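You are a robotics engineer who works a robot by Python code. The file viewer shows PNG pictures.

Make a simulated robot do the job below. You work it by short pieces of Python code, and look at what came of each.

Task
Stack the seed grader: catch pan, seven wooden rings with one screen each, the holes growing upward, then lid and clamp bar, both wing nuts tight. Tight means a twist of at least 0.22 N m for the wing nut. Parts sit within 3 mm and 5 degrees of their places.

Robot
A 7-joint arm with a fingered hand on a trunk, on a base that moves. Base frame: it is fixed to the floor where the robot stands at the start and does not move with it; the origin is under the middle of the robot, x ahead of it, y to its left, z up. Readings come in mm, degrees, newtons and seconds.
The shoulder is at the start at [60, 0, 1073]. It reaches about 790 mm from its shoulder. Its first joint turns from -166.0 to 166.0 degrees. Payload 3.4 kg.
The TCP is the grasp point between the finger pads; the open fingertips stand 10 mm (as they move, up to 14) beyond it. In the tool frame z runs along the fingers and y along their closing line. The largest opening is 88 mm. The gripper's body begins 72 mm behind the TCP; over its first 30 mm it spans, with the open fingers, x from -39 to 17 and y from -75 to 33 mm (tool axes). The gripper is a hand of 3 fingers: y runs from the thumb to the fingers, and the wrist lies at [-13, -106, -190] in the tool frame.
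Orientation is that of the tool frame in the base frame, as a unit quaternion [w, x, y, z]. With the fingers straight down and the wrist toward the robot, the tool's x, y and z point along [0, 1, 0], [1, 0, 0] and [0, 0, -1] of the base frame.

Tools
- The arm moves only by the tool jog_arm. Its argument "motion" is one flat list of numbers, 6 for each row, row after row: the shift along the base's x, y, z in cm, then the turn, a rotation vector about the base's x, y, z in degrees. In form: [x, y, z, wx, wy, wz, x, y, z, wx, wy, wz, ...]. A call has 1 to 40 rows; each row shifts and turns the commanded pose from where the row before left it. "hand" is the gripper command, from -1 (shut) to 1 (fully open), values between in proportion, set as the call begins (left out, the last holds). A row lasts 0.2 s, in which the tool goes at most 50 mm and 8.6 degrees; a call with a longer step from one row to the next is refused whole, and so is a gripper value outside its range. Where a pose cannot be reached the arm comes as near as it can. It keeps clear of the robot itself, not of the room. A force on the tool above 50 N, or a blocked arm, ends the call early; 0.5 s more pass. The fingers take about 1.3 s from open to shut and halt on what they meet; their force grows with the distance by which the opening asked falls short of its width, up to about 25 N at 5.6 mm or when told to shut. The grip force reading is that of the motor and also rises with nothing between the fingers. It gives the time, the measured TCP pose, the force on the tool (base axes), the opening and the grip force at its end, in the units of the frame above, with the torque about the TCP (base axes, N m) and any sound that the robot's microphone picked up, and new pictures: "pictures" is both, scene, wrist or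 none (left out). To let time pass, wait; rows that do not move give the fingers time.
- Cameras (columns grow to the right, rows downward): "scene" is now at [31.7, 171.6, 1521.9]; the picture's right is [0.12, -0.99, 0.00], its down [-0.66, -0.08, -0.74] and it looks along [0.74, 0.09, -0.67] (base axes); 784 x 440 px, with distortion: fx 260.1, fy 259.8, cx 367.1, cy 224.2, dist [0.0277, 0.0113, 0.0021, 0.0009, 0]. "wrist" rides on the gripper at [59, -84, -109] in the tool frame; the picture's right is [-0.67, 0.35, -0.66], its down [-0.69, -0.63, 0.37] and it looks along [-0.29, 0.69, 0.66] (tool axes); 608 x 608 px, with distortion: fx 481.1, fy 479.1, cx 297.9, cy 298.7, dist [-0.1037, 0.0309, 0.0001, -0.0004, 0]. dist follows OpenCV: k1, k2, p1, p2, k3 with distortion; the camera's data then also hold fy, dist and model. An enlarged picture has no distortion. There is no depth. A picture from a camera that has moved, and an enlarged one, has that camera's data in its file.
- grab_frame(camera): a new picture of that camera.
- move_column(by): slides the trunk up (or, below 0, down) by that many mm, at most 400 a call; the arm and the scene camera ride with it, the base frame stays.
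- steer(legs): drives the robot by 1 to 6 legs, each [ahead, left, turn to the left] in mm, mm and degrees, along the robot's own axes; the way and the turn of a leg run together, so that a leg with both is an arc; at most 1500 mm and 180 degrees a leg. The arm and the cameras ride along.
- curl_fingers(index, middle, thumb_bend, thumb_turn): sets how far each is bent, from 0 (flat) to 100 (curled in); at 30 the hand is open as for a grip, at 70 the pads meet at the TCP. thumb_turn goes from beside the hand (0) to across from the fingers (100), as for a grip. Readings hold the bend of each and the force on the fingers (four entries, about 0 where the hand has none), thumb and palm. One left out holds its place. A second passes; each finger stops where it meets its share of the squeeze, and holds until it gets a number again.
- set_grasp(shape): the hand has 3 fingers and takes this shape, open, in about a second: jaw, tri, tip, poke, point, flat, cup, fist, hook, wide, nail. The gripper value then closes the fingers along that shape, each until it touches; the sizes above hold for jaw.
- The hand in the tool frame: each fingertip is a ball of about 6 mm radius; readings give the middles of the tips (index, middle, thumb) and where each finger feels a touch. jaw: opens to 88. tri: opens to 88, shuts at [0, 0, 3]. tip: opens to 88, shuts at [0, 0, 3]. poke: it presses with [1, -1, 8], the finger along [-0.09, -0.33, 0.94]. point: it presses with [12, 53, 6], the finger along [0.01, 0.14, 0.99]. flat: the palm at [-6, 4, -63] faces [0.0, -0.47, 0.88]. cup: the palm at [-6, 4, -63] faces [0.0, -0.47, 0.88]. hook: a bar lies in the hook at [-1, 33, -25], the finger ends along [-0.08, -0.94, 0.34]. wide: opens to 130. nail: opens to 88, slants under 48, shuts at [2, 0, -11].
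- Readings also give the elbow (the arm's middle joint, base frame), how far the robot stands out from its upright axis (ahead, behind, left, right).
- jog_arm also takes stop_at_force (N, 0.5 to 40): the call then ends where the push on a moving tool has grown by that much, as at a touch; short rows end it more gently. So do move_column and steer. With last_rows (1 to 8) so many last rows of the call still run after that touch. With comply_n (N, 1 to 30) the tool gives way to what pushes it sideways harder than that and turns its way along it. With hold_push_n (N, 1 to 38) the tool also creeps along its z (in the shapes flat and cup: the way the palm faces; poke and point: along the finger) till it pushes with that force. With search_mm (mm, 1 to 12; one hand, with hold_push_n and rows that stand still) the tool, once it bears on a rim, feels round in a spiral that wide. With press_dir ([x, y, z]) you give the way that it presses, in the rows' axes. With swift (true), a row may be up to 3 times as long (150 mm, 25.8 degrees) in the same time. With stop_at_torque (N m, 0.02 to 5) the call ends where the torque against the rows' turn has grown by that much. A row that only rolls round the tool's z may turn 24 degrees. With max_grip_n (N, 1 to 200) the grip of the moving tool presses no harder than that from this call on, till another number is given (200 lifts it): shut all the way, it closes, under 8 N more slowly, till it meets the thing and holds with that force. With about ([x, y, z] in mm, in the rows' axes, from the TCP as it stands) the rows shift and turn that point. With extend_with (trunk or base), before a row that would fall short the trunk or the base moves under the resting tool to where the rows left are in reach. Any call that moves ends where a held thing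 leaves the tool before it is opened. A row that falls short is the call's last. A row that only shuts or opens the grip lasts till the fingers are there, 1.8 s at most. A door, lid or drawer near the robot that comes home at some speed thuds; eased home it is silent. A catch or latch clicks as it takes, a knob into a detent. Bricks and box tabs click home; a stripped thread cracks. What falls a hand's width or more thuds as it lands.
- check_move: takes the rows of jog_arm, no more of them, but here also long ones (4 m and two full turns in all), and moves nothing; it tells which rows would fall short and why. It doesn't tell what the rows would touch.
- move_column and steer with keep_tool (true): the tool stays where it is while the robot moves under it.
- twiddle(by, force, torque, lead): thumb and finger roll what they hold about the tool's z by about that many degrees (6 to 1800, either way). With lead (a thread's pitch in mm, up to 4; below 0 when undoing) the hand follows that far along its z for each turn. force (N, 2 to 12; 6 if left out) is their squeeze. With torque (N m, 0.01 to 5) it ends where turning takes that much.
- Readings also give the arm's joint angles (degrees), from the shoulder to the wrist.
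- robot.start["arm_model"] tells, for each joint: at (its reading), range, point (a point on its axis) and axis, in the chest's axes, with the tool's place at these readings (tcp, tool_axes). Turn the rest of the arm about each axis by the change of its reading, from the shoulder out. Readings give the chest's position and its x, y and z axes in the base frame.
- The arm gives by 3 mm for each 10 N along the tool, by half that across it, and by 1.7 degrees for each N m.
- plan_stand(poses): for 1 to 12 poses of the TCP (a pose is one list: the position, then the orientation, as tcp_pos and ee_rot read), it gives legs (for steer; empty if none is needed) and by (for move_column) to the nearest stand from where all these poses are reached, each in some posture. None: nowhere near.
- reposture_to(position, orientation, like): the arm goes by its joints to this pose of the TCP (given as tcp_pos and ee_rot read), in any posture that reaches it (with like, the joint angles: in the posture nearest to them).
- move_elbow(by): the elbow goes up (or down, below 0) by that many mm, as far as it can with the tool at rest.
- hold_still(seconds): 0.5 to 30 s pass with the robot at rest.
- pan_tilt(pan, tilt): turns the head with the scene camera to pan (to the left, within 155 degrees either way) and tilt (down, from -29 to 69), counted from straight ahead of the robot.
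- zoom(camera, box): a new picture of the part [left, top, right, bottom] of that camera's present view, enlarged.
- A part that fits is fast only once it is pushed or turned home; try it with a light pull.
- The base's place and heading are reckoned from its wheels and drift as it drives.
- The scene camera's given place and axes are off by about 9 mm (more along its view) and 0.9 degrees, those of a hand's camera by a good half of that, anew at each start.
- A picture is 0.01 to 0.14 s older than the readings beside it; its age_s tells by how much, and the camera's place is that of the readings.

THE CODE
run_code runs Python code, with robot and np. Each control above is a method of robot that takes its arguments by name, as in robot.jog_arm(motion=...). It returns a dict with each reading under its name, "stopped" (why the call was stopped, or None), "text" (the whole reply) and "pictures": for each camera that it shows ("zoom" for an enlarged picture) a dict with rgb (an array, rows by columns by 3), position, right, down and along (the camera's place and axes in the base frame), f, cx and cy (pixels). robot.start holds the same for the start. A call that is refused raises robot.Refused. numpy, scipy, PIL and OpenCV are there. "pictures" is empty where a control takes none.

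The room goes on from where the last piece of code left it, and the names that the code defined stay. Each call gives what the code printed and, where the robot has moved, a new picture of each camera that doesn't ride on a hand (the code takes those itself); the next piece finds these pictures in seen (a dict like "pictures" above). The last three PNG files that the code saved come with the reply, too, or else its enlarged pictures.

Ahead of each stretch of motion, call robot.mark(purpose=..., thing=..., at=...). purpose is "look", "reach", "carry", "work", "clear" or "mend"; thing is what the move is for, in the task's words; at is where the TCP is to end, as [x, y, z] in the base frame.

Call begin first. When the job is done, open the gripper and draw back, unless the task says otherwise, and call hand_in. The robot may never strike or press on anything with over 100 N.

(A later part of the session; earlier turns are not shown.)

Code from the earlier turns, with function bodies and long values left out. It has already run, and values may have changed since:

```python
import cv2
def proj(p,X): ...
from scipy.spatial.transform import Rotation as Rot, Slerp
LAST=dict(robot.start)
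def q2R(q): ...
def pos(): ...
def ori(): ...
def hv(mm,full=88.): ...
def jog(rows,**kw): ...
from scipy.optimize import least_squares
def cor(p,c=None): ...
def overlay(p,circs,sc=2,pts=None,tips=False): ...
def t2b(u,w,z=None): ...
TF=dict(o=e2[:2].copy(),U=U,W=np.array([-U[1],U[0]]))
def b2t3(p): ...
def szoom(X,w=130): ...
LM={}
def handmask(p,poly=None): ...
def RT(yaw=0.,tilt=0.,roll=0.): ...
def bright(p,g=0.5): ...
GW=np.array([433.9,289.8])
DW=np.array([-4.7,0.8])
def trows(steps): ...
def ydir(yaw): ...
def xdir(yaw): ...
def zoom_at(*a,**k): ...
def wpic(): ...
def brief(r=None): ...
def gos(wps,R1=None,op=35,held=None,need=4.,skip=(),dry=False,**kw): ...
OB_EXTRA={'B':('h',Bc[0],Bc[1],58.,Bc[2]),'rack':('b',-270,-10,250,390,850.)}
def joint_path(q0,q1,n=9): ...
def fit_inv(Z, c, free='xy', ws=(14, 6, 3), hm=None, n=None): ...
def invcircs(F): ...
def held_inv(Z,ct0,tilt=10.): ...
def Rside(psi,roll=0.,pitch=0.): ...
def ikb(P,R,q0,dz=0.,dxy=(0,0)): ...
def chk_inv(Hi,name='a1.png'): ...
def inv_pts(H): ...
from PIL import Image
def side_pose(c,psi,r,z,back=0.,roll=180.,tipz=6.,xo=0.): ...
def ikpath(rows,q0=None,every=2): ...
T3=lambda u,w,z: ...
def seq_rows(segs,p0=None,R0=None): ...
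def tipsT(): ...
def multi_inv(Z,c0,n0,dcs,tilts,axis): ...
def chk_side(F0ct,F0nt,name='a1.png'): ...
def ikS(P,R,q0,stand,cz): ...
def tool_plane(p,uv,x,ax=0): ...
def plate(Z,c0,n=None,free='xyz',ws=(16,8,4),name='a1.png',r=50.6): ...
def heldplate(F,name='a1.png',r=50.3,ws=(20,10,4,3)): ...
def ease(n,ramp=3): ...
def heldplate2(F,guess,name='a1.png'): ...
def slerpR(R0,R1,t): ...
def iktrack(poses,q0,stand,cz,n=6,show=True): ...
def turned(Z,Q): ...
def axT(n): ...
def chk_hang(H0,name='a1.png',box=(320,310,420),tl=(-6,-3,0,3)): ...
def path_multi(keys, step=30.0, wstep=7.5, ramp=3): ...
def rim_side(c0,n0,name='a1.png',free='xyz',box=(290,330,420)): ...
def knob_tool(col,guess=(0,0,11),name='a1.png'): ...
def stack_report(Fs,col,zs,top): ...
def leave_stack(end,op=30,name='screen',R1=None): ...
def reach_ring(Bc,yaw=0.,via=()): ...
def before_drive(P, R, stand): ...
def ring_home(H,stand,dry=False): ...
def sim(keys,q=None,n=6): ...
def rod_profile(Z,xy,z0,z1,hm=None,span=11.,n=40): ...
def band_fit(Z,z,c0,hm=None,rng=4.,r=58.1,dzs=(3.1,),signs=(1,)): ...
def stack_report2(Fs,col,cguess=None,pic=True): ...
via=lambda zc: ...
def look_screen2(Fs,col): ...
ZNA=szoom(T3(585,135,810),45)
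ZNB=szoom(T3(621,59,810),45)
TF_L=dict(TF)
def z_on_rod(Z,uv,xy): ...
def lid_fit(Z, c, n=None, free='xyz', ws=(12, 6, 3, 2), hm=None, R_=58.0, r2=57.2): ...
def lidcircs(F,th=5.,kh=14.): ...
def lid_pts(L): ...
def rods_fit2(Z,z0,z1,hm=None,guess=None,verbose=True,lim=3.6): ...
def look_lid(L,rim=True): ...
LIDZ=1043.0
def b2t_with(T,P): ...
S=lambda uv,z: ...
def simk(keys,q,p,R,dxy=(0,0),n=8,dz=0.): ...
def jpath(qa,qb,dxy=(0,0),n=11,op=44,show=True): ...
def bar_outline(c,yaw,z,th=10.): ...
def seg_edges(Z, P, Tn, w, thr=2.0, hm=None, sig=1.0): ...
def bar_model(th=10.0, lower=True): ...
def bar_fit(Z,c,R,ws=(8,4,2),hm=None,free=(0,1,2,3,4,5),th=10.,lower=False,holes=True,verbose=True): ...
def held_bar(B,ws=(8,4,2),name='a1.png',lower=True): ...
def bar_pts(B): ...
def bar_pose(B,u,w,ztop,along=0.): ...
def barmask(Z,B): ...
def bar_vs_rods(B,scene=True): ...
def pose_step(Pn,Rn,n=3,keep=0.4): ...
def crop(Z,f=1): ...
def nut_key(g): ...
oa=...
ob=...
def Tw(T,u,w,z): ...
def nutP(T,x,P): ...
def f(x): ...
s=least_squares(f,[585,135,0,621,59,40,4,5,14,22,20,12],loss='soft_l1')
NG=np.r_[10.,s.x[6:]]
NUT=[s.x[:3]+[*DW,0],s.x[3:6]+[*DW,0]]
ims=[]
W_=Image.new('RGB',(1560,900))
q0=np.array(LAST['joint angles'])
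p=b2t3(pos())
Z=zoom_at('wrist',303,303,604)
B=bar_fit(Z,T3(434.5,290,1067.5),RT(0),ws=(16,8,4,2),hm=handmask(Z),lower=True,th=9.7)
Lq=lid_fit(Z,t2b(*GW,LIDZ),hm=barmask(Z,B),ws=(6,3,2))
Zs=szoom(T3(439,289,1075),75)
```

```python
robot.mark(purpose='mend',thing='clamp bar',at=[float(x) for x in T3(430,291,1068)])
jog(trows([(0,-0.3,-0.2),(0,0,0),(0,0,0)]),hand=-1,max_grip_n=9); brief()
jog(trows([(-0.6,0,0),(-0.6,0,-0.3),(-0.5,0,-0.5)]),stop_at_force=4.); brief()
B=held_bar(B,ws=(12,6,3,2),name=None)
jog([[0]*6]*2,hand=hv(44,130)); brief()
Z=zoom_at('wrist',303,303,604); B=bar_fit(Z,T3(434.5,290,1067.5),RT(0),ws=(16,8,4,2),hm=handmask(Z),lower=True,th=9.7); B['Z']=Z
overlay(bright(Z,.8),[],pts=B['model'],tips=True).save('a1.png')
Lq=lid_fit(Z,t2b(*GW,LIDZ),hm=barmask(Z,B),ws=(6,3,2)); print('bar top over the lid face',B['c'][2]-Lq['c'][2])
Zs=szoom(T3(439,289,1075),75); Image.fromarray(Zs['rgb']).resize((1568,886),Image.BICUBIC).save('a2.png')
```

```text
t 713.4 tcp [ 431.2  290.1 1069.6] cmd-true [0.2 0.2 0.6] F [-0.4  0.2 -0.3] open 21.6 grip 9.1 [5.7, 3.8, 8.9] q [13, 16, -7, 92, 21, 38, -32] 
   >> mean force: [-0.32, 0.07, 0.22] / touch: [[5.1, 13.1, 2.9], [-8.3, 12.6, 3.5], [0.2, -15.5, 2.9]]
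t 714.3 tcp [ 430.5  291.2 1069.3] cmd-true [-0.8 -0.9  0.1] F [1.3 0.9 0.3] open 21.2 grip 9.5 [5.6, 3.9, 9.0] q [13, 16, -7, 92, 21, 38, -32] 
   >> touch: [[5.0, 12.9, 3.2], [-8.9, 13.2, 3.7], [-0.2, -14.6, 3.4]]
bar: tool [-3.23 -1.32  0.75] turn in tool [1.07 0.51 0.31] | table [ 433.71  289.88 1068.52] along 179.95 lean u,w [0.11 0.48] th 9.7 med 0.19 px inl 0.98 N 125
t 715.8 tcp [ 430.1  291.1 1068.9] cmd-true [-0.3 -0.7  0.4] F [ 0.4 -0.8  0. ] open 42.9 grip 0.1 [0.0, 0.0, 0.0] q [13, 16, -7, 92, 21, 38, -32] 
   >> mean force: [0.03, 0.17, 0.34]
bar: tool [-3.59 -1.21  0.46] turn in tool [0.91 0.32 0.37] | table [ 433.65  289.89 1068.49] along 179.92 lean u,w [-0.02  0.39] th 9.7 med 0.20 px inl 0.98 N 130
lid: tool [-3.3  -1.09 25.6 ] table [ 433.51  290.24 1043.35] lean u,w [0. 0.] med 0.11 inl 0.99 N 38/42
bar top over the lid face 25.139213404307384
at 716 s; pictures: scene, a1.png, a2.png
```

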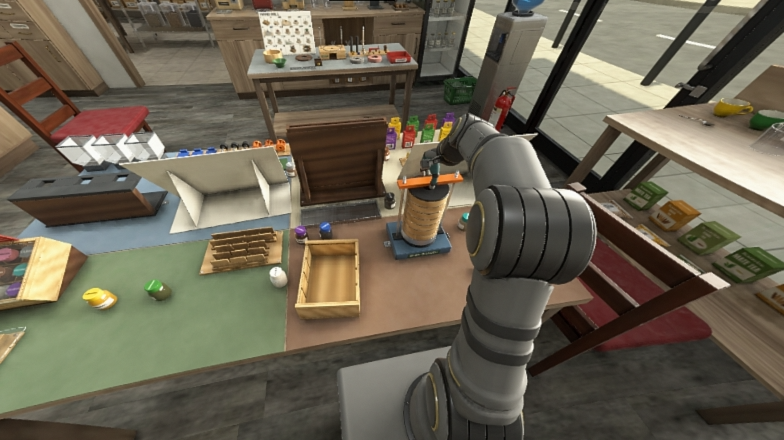

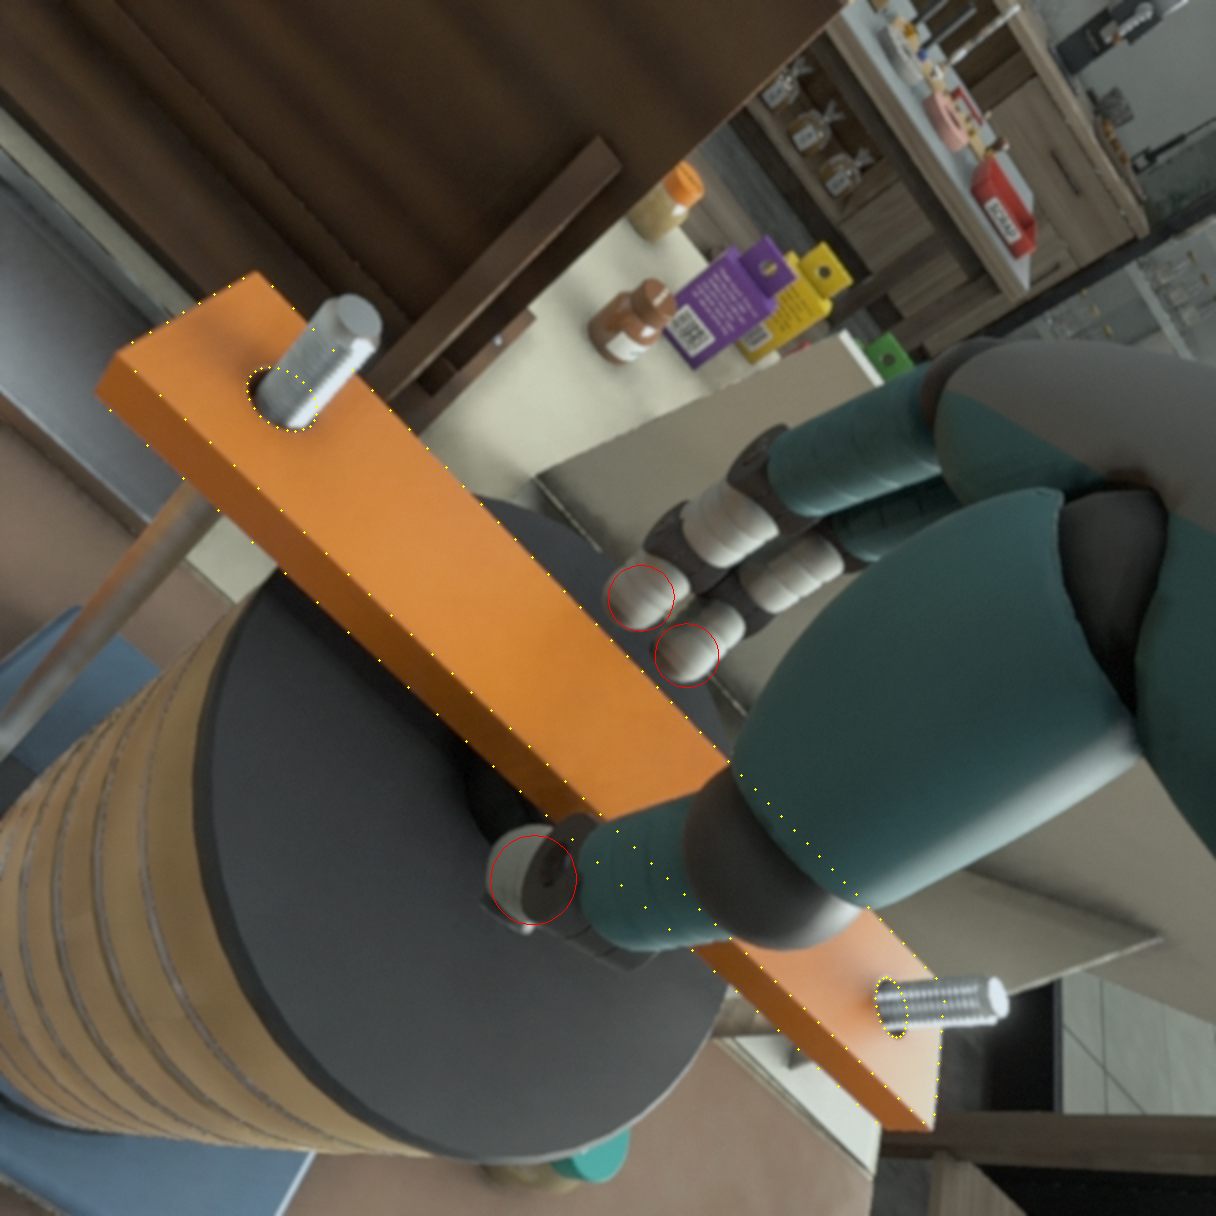

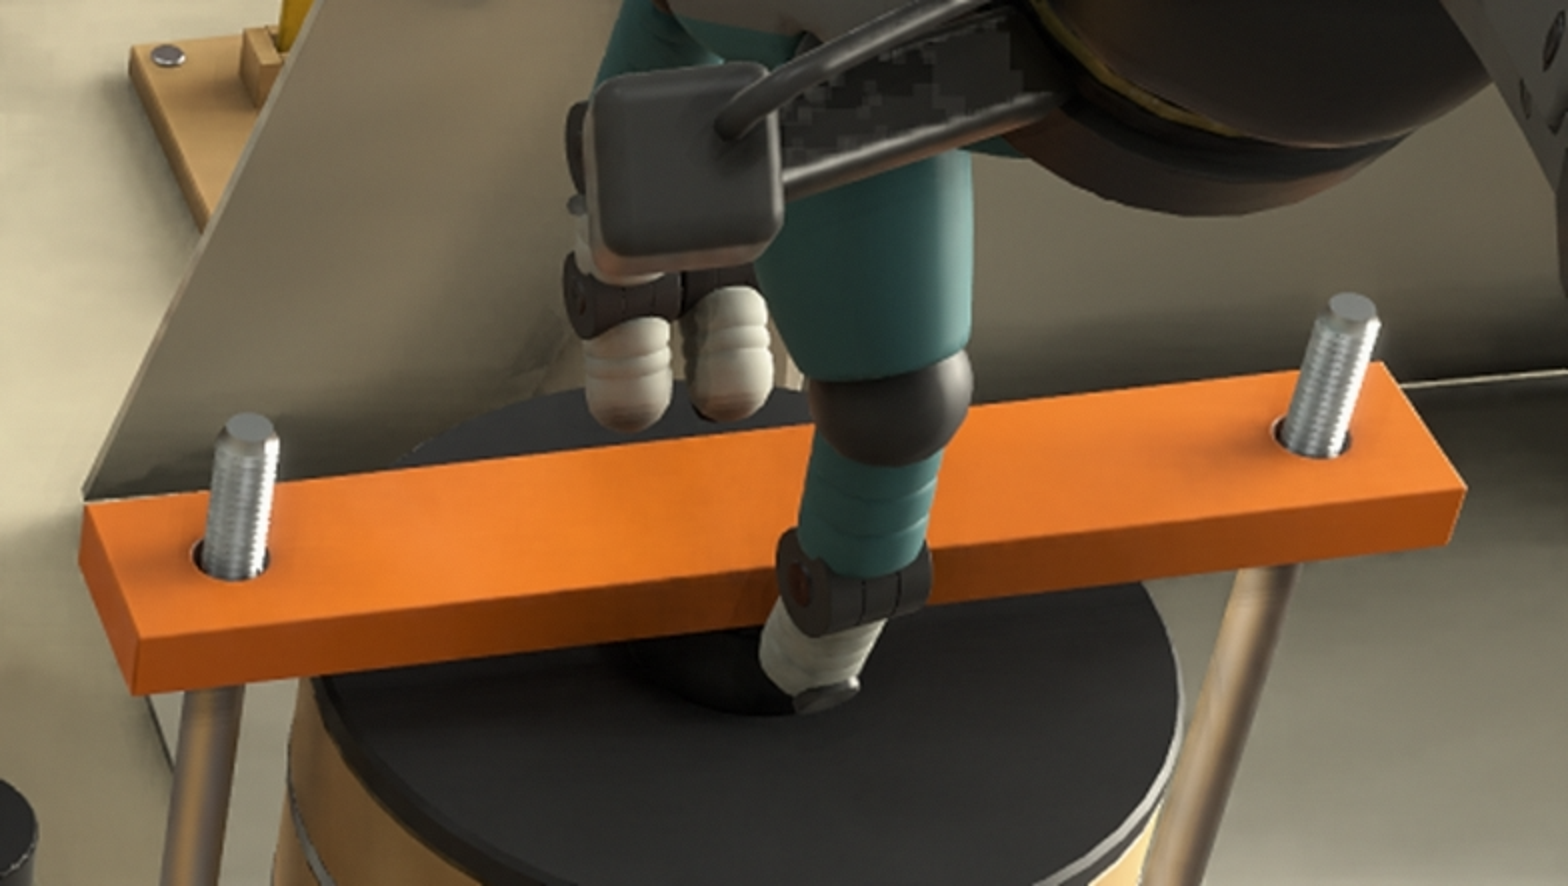

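```python
BARZ=1068.2; RODZ=1088.3
OB_EXTRA['bar']=('b',GW[0]-90,GW[0]+90,GW[1]-14,GW[1]+14,BARZ)
nut=NUT[0]; yaw=nut[2]+90; pu=nut[:2]+1.0*xdir(yaw)-0.5*ydir(yaw); p=b2t3(pos())
wps=[T3(p[0],p[1],1094),T3(445,195,1096),T3(560,140,980),T3(*pu,880),T3(*pu,838)]
kw=dict(op=44,vmax=42,acc=9,blend=[14,40,60,30],rot_span=(0.18,0.85),skip=('knob',),need=3)
rows=gos(wps,RT(yaw),dry=True,**kw); ikpath(rows,every=3)
```

```text
clearance (21 rows): bar 4.9 (row 0, pt 16), stack 14.6 (row 0, pt 16)
every row is in reach
wrist distance 399.0 507.0
0 [ 430.  290. 1073.] [12, 15, -7, 92, 21, 38, -31] err 0.0 wrist [ 442.  183. 1262.] elbow [ 341. -107. 1321.]
3 [ 434.  264. 1095.] [13, 9, -8, 96, 20, 41, -32] err 0.0 wrist [ 446.  156. 1283.] elbow [ 337. -133. 1330.]
6 [ 456.  194. 1085.] [20, 1, -11, 107, 35, 49, -63] err 0.0 wrist [ 493.   93. 1273.] elbow [ 335. -169. 1338.]
9 [ 505.  166. 1036.] [31, 14, -13, 101, 45, 65, -99] err 0.0 wrist [ 577.   87. 1225.] elbow [ 371. -126. 1323.]
12 [551. 145. 980.] [52, 30, 5, 88, 34, 76, -118] err 0.0 wrist [ 648.   99. 1170.] elbow [ 439. -102. 1286.]
15 [575. 136. 910.] [72, 53, 39, 74, 1, 80, -121] err 0.0 wrist [ 681.  131. 1100.] elbow [ 522. -113. 1212.]
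18 [581. 135. 851.] [78, 69, 53, 71, -19, 79, -116] err 0.0 wrist [ 688.  135. 1041.] elbow [ 555. -125. 1152.]
20 [581. 135. 838.] [79, 72, 56, 71, -23, 79, -115] err 0.0 wrist [ 688.  135. 1028.] elbow [ 559. -128. 1138.]
at 716 s; pictures: scene
```

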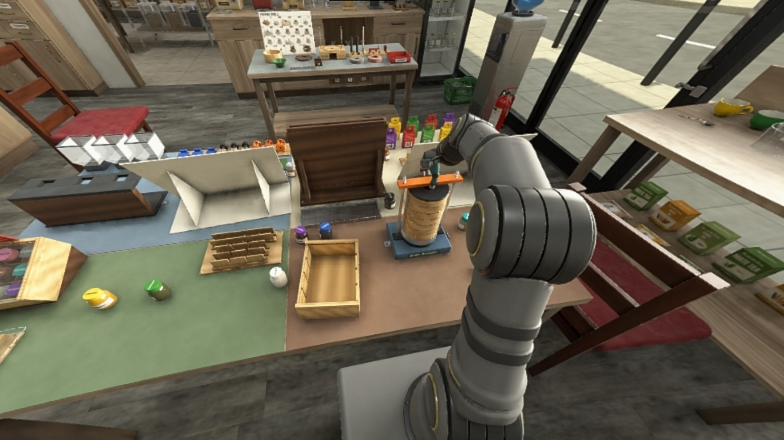

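```python
robot.mark(purpose='reach',thing='first wing nut',at=[float(x) for x in T3(*pu,811)])
gos(wps,RT(yaw),**kw); brief(); print(LAST['fingertips'])
def nut_model():
    # nut frame like the tool's: x along the wings, y across, z down; origin in the middle of the base
    P=[];T=[];Nn=[]
    def seg(a,b,n1,n2,k=6):
        a=np.array(a,float); b=np.array(b,float)
        for t in np.linspace(.12,.88,k): P.append(a*(1-t)+b*t); T.append((b-a)/np.linalg.norm(b-a)); Nn.append((n1,n2))
    up=(0,0,-1)
    for s in (1,-1):
        ni=(-s*.707,0,-.707); no=(s,0,0); nl=(s*.57,0,.82)
        for b in (1,-1):
            nb=(0,b,0); y=1.9*b
            seg((s*15.06,y,-19.1),(s*21.9,y,-19.1),up,nb); seg((s*6.2,y,-10),(s*15.06,y,-19.1),ni,nb,9); seg((s*21.9,y,-19.1),(s*21.9,y,-10.05),no,nb); seg((s*21.9,y,-10.05),(s*9.5,y,-1.5),nl,nb,8)
        seg((s*15.06,-1.9,-19.1),(s*15.06,1.9,-19.1),up,ni,3); seg((s*21.9,-1.9,-19.1),(s*21.9,1.9,-19.1),up,no,3); seg((s*21.9,-1.9,-10.05),(s*21.9,1.9,-10.05),no,nl,3)
    for a in np.linspace(0,2*np.pi,40,endpoint=False):
        c,s=np.cos(a),np.sin(a)
        if abs(s)>0.3: P.append((8.75*c,8.75*s,-9.8)); T.append((-s,c,0)); Nn.append((up,(c,s,0))); P.append((9*c,9*s,-0.4)); T.append((-s,c,0)); Nn.append(((c,s,0),(c,s,0)))
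        P.append((4.55*c,4.55*s,-9.8)); T.append((-s,c,0)); Nn.append((up,up))
    return np.array(P,float),np.array(T,float),np.array(Nn,float)
NM=nut_model()
def nut_inside(Q):
    x,y,z=np.abs(Q[...,0]),np.abs(Q[...,1]),-Q[...,2]; r=np.hypot(x,y)
    return ((r<8.7)&(r>4.8)&(z>0.3)&(z<9.7))|((y<1.7)&(x<21.6)&(z<18.8)&(z<10+(x-6.2)-0.4)&(z>10.05-(21.9-x)*0.69+0.4)&(x>6))
def finger_mask(Z,extra=1.0):
    st=Z['st']; R=q2R(st['ee_rot']); P=np.array(st['tcp_pos']); pc=cor(Z); m=handmask(Z).astype(np.uint8); tips=np.array(st.get('fingertips',LAST['fingertips']),float); t=tips[2]
    for d,r in (((0,0,0),6.8),((0,-3,5),5.5),((0,-5,-8),8.),((0,-9,-14),9.),((0,-14,-22),9.),((0,-20,-32),10.)):
        X=P+R@(t+d); uv=proj(pc,X)[0]; cv2.circle(m,(int(uv[0]),int(uv[1])),int((r+extra)*pc['f']/((X-pc['position'])@np.asarray(pc['along']))),1,-1)
    return m>0
def nut_fit(Z,c,R,ws=(10,5,3,2),hm=None,free=(0,1,2,3,4,5),verbose=True,thr=1.5):
    pc=cor(Z); x=np.zeros(6); free=list(free); P0,T0,N0=NM
    def pose(x): return c+x[:3],R@Rot.from_rotvec(x[3:],degrees=True).as_matrix()
    for w in ws:
        cc,Rr=pose(x); v=Rr.T@(pc['position']-cc)-P0; v/=np.linalg.norm(v,axis=1)[:,None]
        vis=((N0*v[:,None]).sum(2).max(1)>0.08)&~nut_inside(P0[:,None]+v[:,None]*np.arange(0.7,45,0.5)[None,:,None]).any(1)
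        P,T=P0[vis],T0[vis]; E=seg_edges(Z,cc+P@Rr.T,T@Rr.T,w,hm=hm,thr=thr); ii=E[:,4].astype(int)
        def f(y):
            v=x.copy(); v[free]=y; a,b=pose(v); return ((proj(pc,a+P[ii]@b.T)-E[:,:2])*E[:,2:4]).sum(1)
        s=least_squares(f,x[free],loss='cauchy',f_scale=1.0); x[free]=s.x
    cc,Rr=pose(x); st=Z['st']; Rt=q2R(st['ee_rot']); Pt=np.array(st['tcp_pos']); a=Rr[:,0]; n=-Rr[:,2]
    N=dict(c=cc,R=Rr,tool=Rt.T@(cc-Pt),Rt=Rt.T@Rr,model=proj(pc,cc+P@Rr.T),med=np.median(np.abs(s.fun)),score=int(np.sum(np.abs(s.fun)<1.2)),Z=Z,ang=np.degrees(np.arctan2(-a[:2]@TF['U'],a[:2]@TF['W'])))
    if verbose: nut_print(N)
    return N
def nut_print(N):
    n=-N['R'][:,2]; print('nut: tool',N['tool'],'turn in tool',Rot.from_matrix(N['Rt']).as_rotvec(degrees=True),'| table',b2t3(N['c']),'wings %.1f'%N['ang'],'lean u,w',np.degrees([n[:2]@TF['U'],n[:2]@TF['W']]),'med %.2f px, %d good of %d'%(N['med'],N['score'],len(N['model'])))
def nut_zoom(c,size=210):
    uv=proj(cor(wpic()),np.asarray(c)+[0,0,10])[0]; return zoom_at('wrist',uv[0],uv[1],size)
def nut_search(Z,c,R,hm,d=(-2,0,2),dz=(0,),da=(0,),free=(0,1,2,5),ws=(8,4,2)):
    best=None
    for a in d:
      for b in d:
        for z in dz:
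          for t in da:
            try: N=nut_fit(Z,c+[a,b,z],R@Rot.from_euler('z',t,degrees=True).as_matrix(),ws=ws,hm=hm,free=free,verbose=False)
            except Exception as e: continue
            if best is None or N['score']>best['score']: best=N
    nut_print(best); return best
Z=nut_zoom(T3(*nut[:2],800.5)); hm=finger_mask(Z)
N=nut_search(Z,T3(*nut[:2],800.5),RT(yaw),hm)
overlay(bright(Z,.8),[],pts=N['model'],tips=True).save('a1.png')
```

```text
clearance (21 rows): bar 4.9 (row 0, pt 16), stack 14.6 (row 0, pt 16)
t 720.5 tcp [581.2 134.5 836.7] cmd-true [-0.1  0.1  1.1] F [-0.3 -0.   0.1] open 43.3 grip 0.0 [0.0, 0.0, 0.0] q [42, 58, -9, 70, 34, 82, -146] 
[[5.7, 27.9, 2.7], [-9.2, 28.1, 4.4], [0.5, -29.2, 2.9]]
nut: tool [ 1.47 -1.75 34.92] turn in tool [-0.31 -0.23 -0.06] | table [582.94 132.7  801.81] wings 173.8 lean u,w [0. 0.] med 0.55 px, 80 good of 195
at 720 s; pictures: scene, a1.png
```

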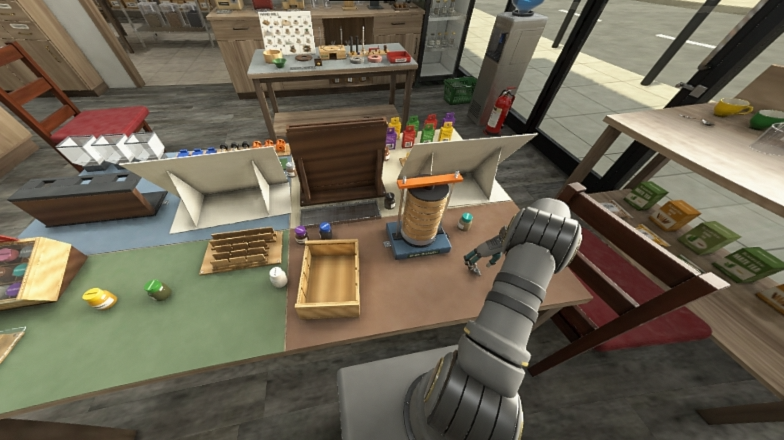

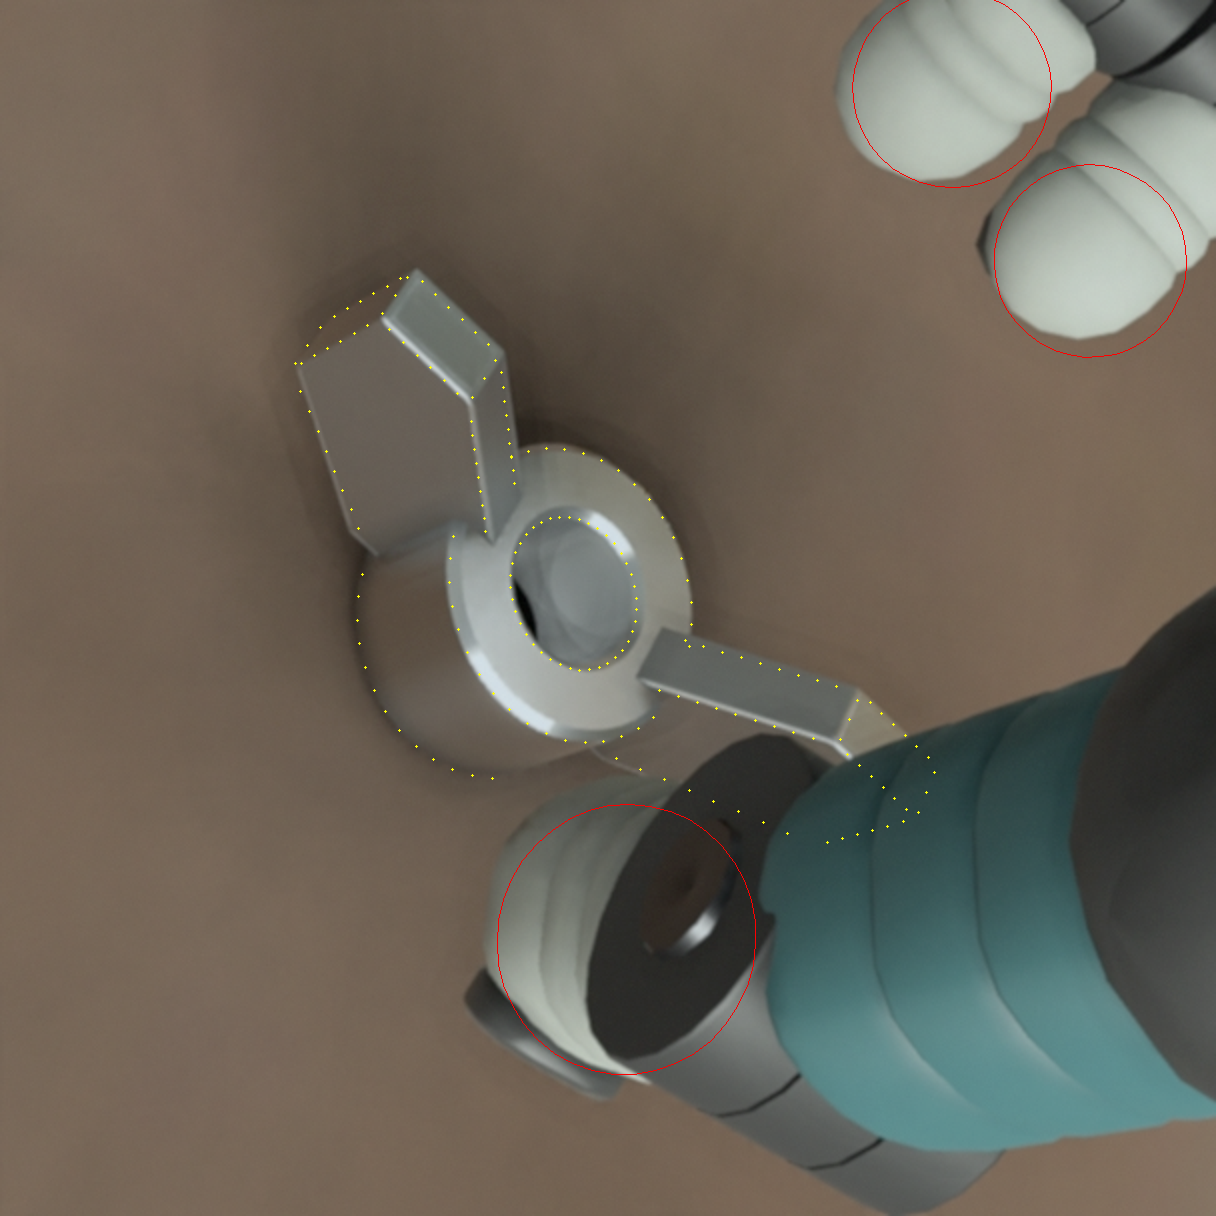

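```python
LM.pop('nut1',None)
e=(1.1+0.6)*xdir(yaw)+(-1.2-0.3)*ydir(yaw)
jog(trows([(e[0]*.5,e[1]*.5,-4),(e[0]*.5,e[1]*.5,-5),(0,0,-5),(0,0,-4),(0,0,-2.5)]+[(0,0,-1.3)]*7),hand=hv(32,130),stop_at_force=2.5); brief(); print(LAST['fingertips'])
Z=nut_zoom(N['c']); hm=finger_mask(Z); c0=np.r_[N['c'][:2],pos()[2]-10.5]
Nz=nut_search(Z,c0,RT(yaw),hm,free=(0,1,2,5)); N=nut_search(Z,c0,RT(yaw),hm,free=(0,1,5))
overlay(bright(Z,.8),[],pts=N['model'],tips=True).save('a1.png')
```

```text
t 723.5 tcp [583.  134.6 810.4] cmd-true [-0.5 -1.9  0.6] F [-0.3  0.8  0.7] open 31.2 grip 0.0 [0.2, 0.9, 0.2] q [43, 62, -8, 69, 34, 80, -147] | stopped
   >> touch: [-, [-7.2, 19.8, 10.2], -] / stopped in row 12
[[5.3, 21.4, 2.6], [-8.9, 21.9, 2.2], [0.2, -22.7, 3.5]]
nut: tool [ 4.18 -6.84  1.02] turn in tool [-0.28 -0.12  0.22] | table [589.37 129.68 809.38] wings 173.4 lean u,w [0. 0.] med 0.28 px, 24 good of 194
nut: tool [ 0.71  2.43 10.49] turn in tool [-0.28 -0.13 -0.5 ] | table [580.58 134.14 799.86] wings 174.1 lean u,w [0. 0.] med 0.61 px, 25 good of 194
at 724 s; pictures: scene, a1.png
```

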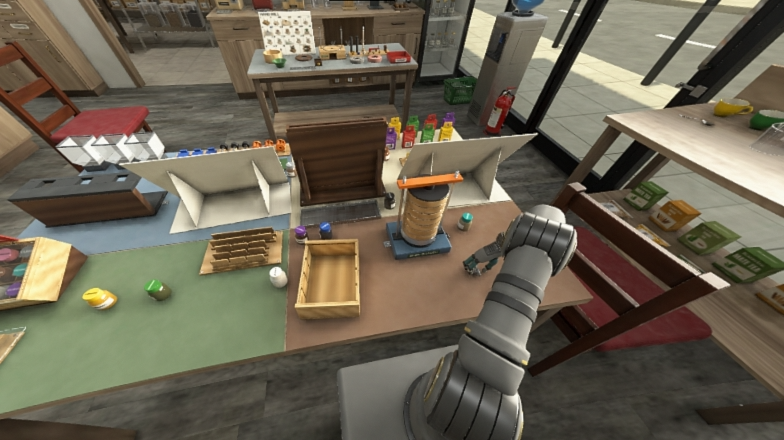

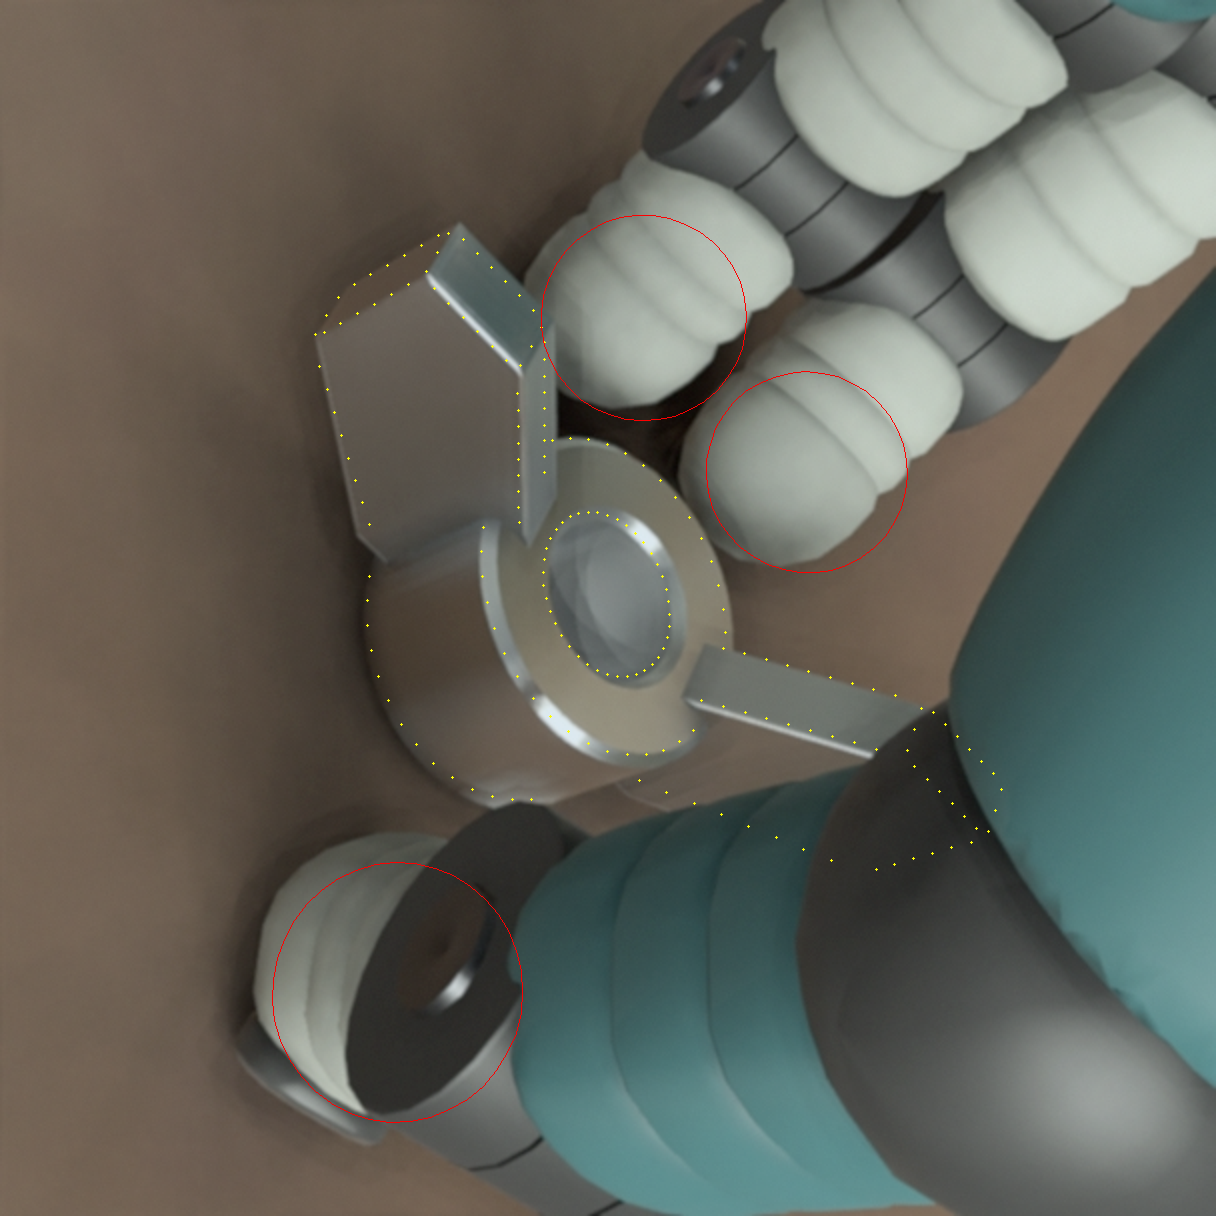

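```python
def finger_mask(Z,extra=0.6):
    st=Z['st']; R=q2R(st['ee_rot']); P=np.array(st['tcp_pos']); pc=cor(Z); m=np.zeros(Z['rgb'].shape[:2],np.uint8); t=np.array(st.get('fingertips',LAST['fingertips']),float)[2]
    balls=[(t,6.8),(t+[0,-3,5],5.5),(t+[0,-5,-8],8.),(t+[0,-8,-14],8.),(t+[0,-11,-21],8.5),(t*[1,.6,1]+[0,-22,-30],9.5),((-2,-40,-42),13),((-3,-40,-56),18),((-4,-40,-70),20)]
    for X,r in balls:
        X=P+R@np.asarray(X,float); uv=proj(pc,X)[0]; cv2.circle(m,(int(uv[0]),int(uv[1])),int((r+extra)*pc['f']/((X-pc['position'])@np.asarray(pc['along']))),1,-1)
    return m>0
hm=finger_mask(Z)
Nz=nut_search(Z,c0,RT(yaw),hm,free=(0,1,2,5),dz=(0,1.5)); N=nut_search(Z,c0,RT(yaw),hm,free=(0,1,5))
Zm=dict(Z); Zm['rgb']=np.where(hm[...,None],Z['rgb']//2,Z['rgb'])
overlay(bright(Zm,.8),[],pts=Nz['model'],tips=True).save('a1.png')
```

```text
nut: tool [1.37 0.54 8.73] turn in tool [-0.28 -0.12 -0.05] | table [582.38 133.28 801.63] wings 173.7 lean u,w [0. 0.] med 0.49 px, 86 good of 194
nut: tool [ 0.63  2.04 10.49] turn in tool [-0.28 -0.12  0.65] | table [580.98 134.17 799.86] wings 173.0 lean u,w [0. 0.] med 0.40 px, 73 good of 194
at 724 s; pictures: a1.png
```

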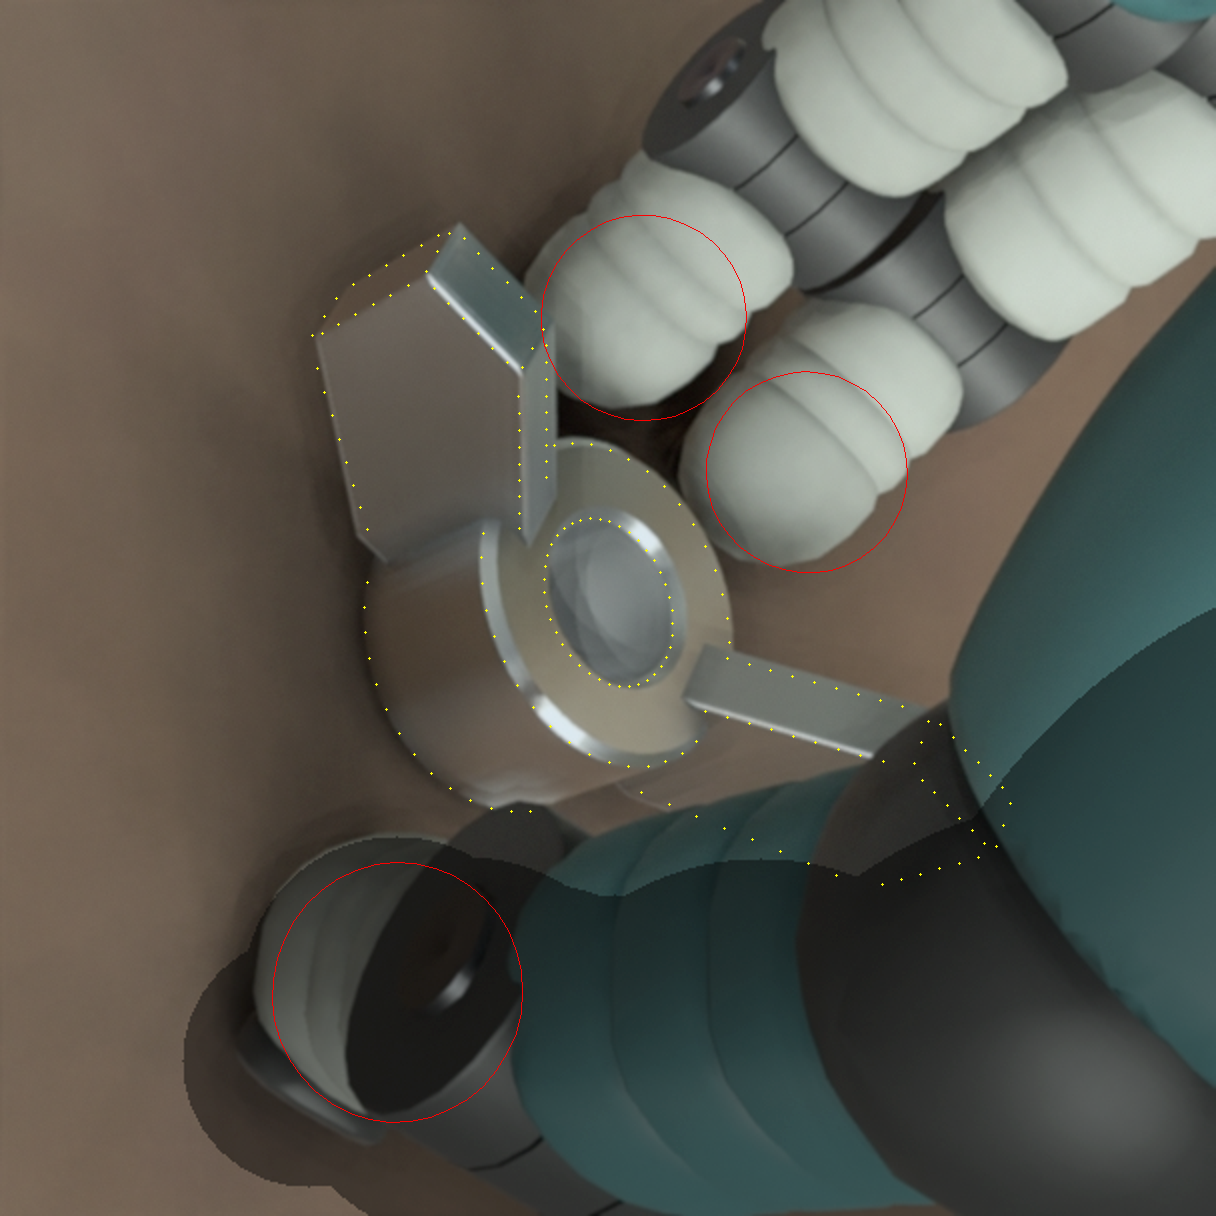

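```python
P_,T_,N_=nut_model(); P_=P_*1.012; wing=np.abs(np.abs(P_[:,1])-1.9*1.012)<1e-6; P_[wing,1]=np.sign(P_[wing,1])*2.0; NM=(P_,T_,N_)
def finger_mask(Z,extra=0.6):
    st=Z['st']; R=q2R(st['ee_rot']); P=np.array(st['tcp_pos']); pc=cor(Z); m=np.zeros(Z['rgb'].shape[:2],np.uint8); t=np.array(st.get('fingertips',LAST['fingertips']),float)[2]
    balls=[(t,6.8),(t+[0,-3,5],4.5),(t+[0,-3,-8],8.),(t+[0,-5,-14],8.),(t+[0,-7,-21],8.5),(t*[1,.7,1]+[0,-15,-28],9.),(t*[1,.6,1]+[0,-18,-36],10.),((-2,-32,-42),11),((-3,-36,-56),18),((-4,-38,-70),20)]
    for X,r in balls:
        X=P+R@np.asarray(X,float); uv=proj(pc,X)[0]; cv2.circle(m,(int(uv[0]),int(uv[1])),int((r+extra)*pc['f']/((X-pc['position'])@np.asarray(pc['along']))),1,-1)
    return m>0
def held_nut(N,name='a1.png',d=(-1,1),free=(0,1,2,3,4,5),da=(0,)):
    c=pos()+ori()@N['tool']; Z=nut_zoom(c); hm=finger_mask(Z)
    N=nut_search(Z,c,ori()@N['Rt'],hm,d=d,da=da,free=free)
    if name: overlay(bright(Z,.8),[],pts=N['model'],tips=True).save(name)
    return N
e=0.9*ydir(yaw)+0.3*xdir(yaw)
jog(trows([(e[0],e[1],0.2),(0,0,0.2),(0,0,0),(0,0,0)]),hand=-1,max_grip_n=9); brief(); print(LAST['fingertips'])
N['tool']=np.array([0,0.8,10.7]); N=held_nut(N,free=(0,1,2,5),da=(-5,0,5))
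robot.mark(purpose='carry',thing='first wing nut',at=[float(x) for x in T3(GW[0]+74,GW[1],1097)])
if LAST['grip_width']>5 and abs(N['tool'][0])<2:
    jog(trows([(0,0,3),(0,0,6),(0,0,8),(0,0,6)])); brief(); print(LAST['fingertips']); N=held_nut(N)
```

```text
t 725.0 tcp [582.1 132.6 810.8] cmd-true [-0.5 -0.   0.6] F [-0.3  0.6  1. ] open 13.1 grip 8.7 [4.4, 3.3, 7.1] q [43, 61, -8, 69, 34, 80, -147] 
   >> mean force: [-0.11, -0.04, 0.16] / touch: [[2.7, 8.8, 3.2], [-6.4, 8.1, 2.7], [-0.2, -6.7, 2.3]]
[[4.9, 13.3, 2.7], [-8.8, 11.9, 3.1], [-0.5, -11.2, 2.1]]
nut: tool [ 0.77 -0.48  8.09] turn in tool [-0.29 -0.12  2.46] | table [582.51 131.75 802.71] wings 171.1 lean u,w [ 0.02 -0.  ] med 0.66 px, 64 good of 195
t 726.3 tcp [581.5 132.2 834.5] cmd-true [-0.   0.4 -0.1] F [-0.8  0.7 -0.7] open 13.0 grip 5.9 [3.3, 2.3, 5.5] q [43, 58, -8, 71, 33, 81, -146] 
   >> touch: [[3.0, 9.2, 3.1], [-7.0, 8.4, 3.1], [-1.0, -7.8, 1.6]]
[[5.1, 11.4, 3.4], [-9.8, 11.6, 2.9], [-0.5, -11.2, 2.1]]
nut: tool [0.65 0.31 8.82] turn in tool [-0.78  2.6   1.83] | table [581.16 131.55 825.68] wings 171.9 lean u,w [0.79 2.73] med 0.69 px, 69 good of 194
at 726 s; pictures: scene, a1.png
```

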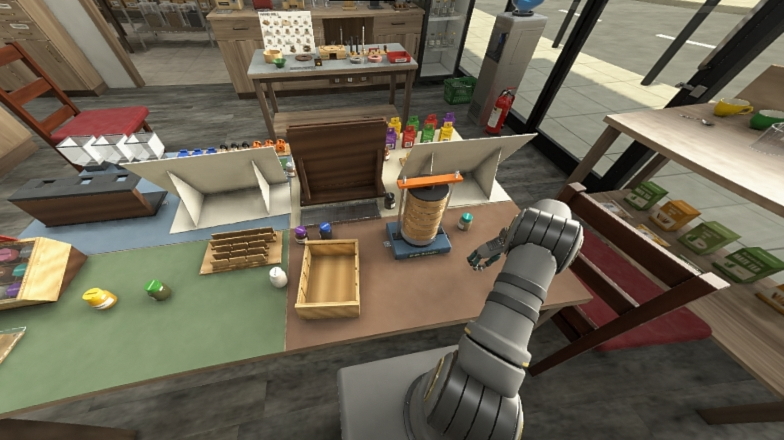

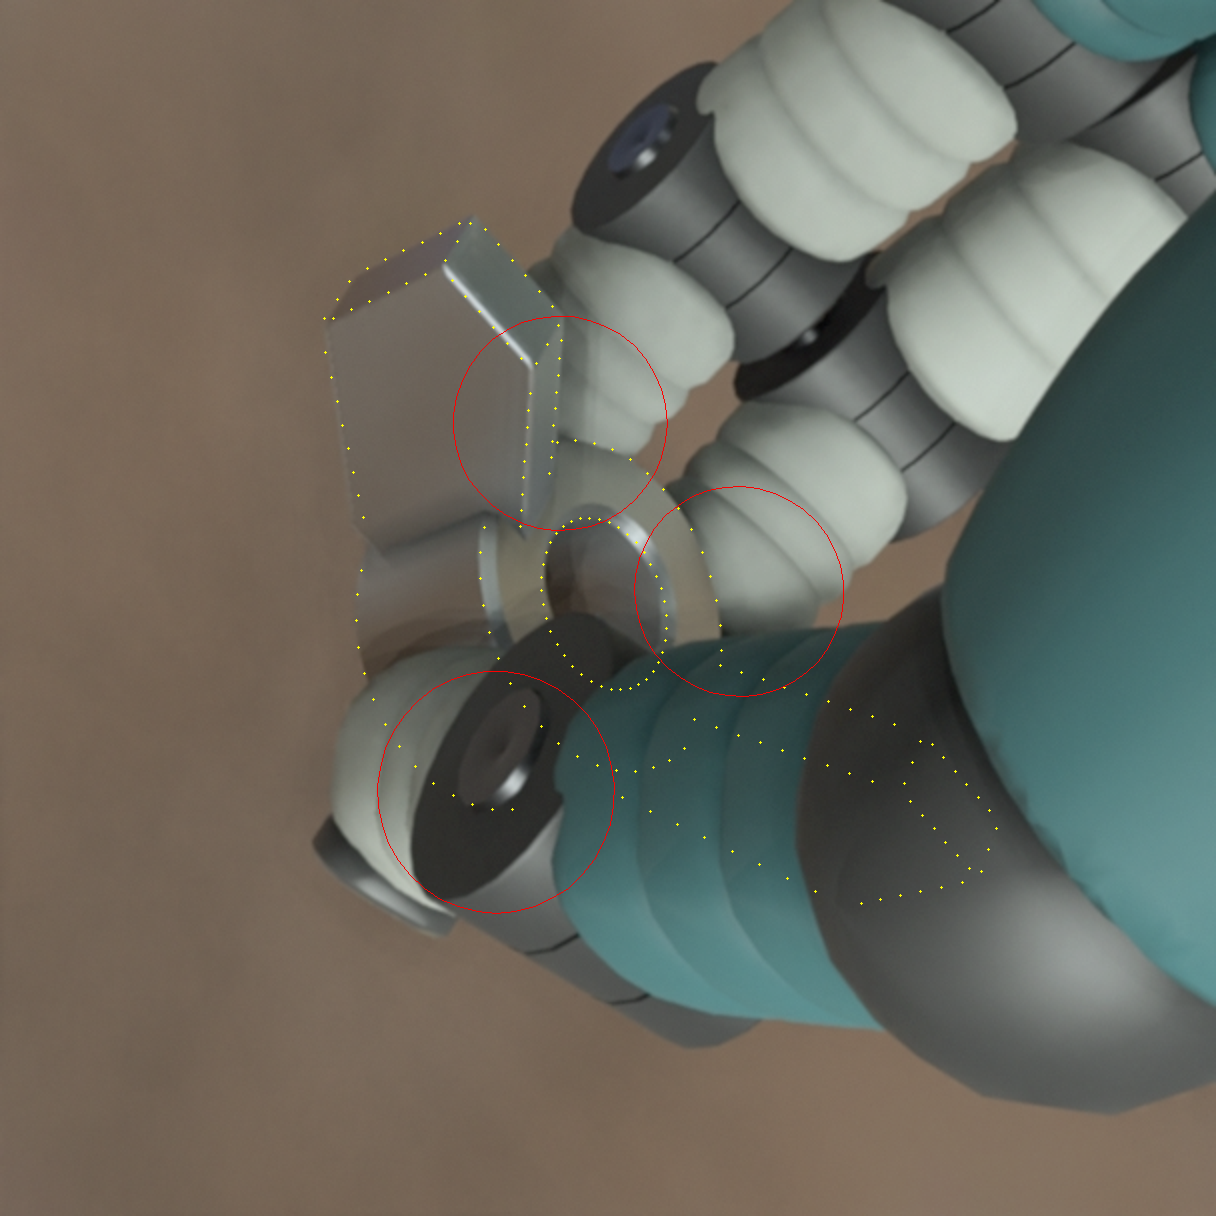

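```python
def held_nut(N,name='a1.png',d=(-1,1),free=(0,1,3,4,5),da=(0,),z=None):
    t=N['tool'].copy()
    if z is not None: v=t-np.array([59,-84,-109.]); t=t+v*(z-t[2])/v[2]
    c=pos()+ori()@t; Z=nut_zoom(c); hm=finger_mask(Z)
    N=nut_search(Z,c,ori()@N['Rt'],hm,d=d,da=da,free=free)
    if name: overlay(bright(Z,.8),[],pts=N['model'],tips=True).save(name)
    return N
N=held_nut(N,z=10.7,name=None)
RODR=GW+[74.0,-0.2]; RODL=GW+[-74.0,0.1]
yaw=50.; R1=RT(yaw); off=R1@np.array([-0.5,1.4,10.7]); p=b2t3(pos())
wps=[T3(p[0]-2,p[1]+3,900),T3(545,190,1085),T3(RODR[0]+3,RODR[1]-12,RODZ+24)-off,T3(*RODR,RODZ+10)-off]
held=np.array([(x,0,z) for x in (-22,0,22) for z in (0,-8)]+[(0,0,10.7),(8,0,10.7),(-8,0,10.7),(0,9,10.7),(0,-8,10.7)],float)
kw=dict(op=14,held=held,vmax=32,acc=6,blend=[40,50,16],rot_span=(0.15,0.85),need=4)
gos(wps,R1,**kw); brief(); print(LAST['fingertips'])
N=held_nut(N,z=10.7)
Zs=szoom(T3(RODR[0]+4.7,RODR[1],1095),40); Image.fromarray(Zs['rgb']).resize((1568,886),Image.BICUBIC).save('a2.png')
```

```text
nut: tool [-0.3   2.15 10.7 ] turn in tool [-1.84  2.37  3.37] | table [579.45 132.69 823.78] wings 170.4 lean u,w [1.84 2.34] med 0.61 px, 60 good of 194
clearance (17 rows): rodR 9.3 (row 16, pt 49), table 22.5 (row 0, pt 16)
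t 730.3 tcp [ 508.5  288.9 1110.2] cmd-true [ 0.1 -0.5 -1.1] F [ 0.5  0.3 -0.2] open 12.6 grip 8.4 [4.6, 3.8, 7.5] q [31, 47, -6, 37, 42, 92, -82] 
   >> touch: [[2.9, 9.0, 2.9], [-7.7, 7.6, 2.7], [-1.5, -8.2, 1.5]]
[[5.1, 11.4, 3.4], [-10.3, 11.2, 2.4], [-0.5, -11.2, 2.1]]
nut: tool [-0.98  1.89 10.7 ] turn in tool [-3.03  0.97  2.01] | table [ 507.58  290.87 1099.55] wings 138.0 lean u,w [ 3.21 -1.32] med 0.45 px, 60 good of 195
at 730 s; pictures: scene, a1.png, a2.png
```

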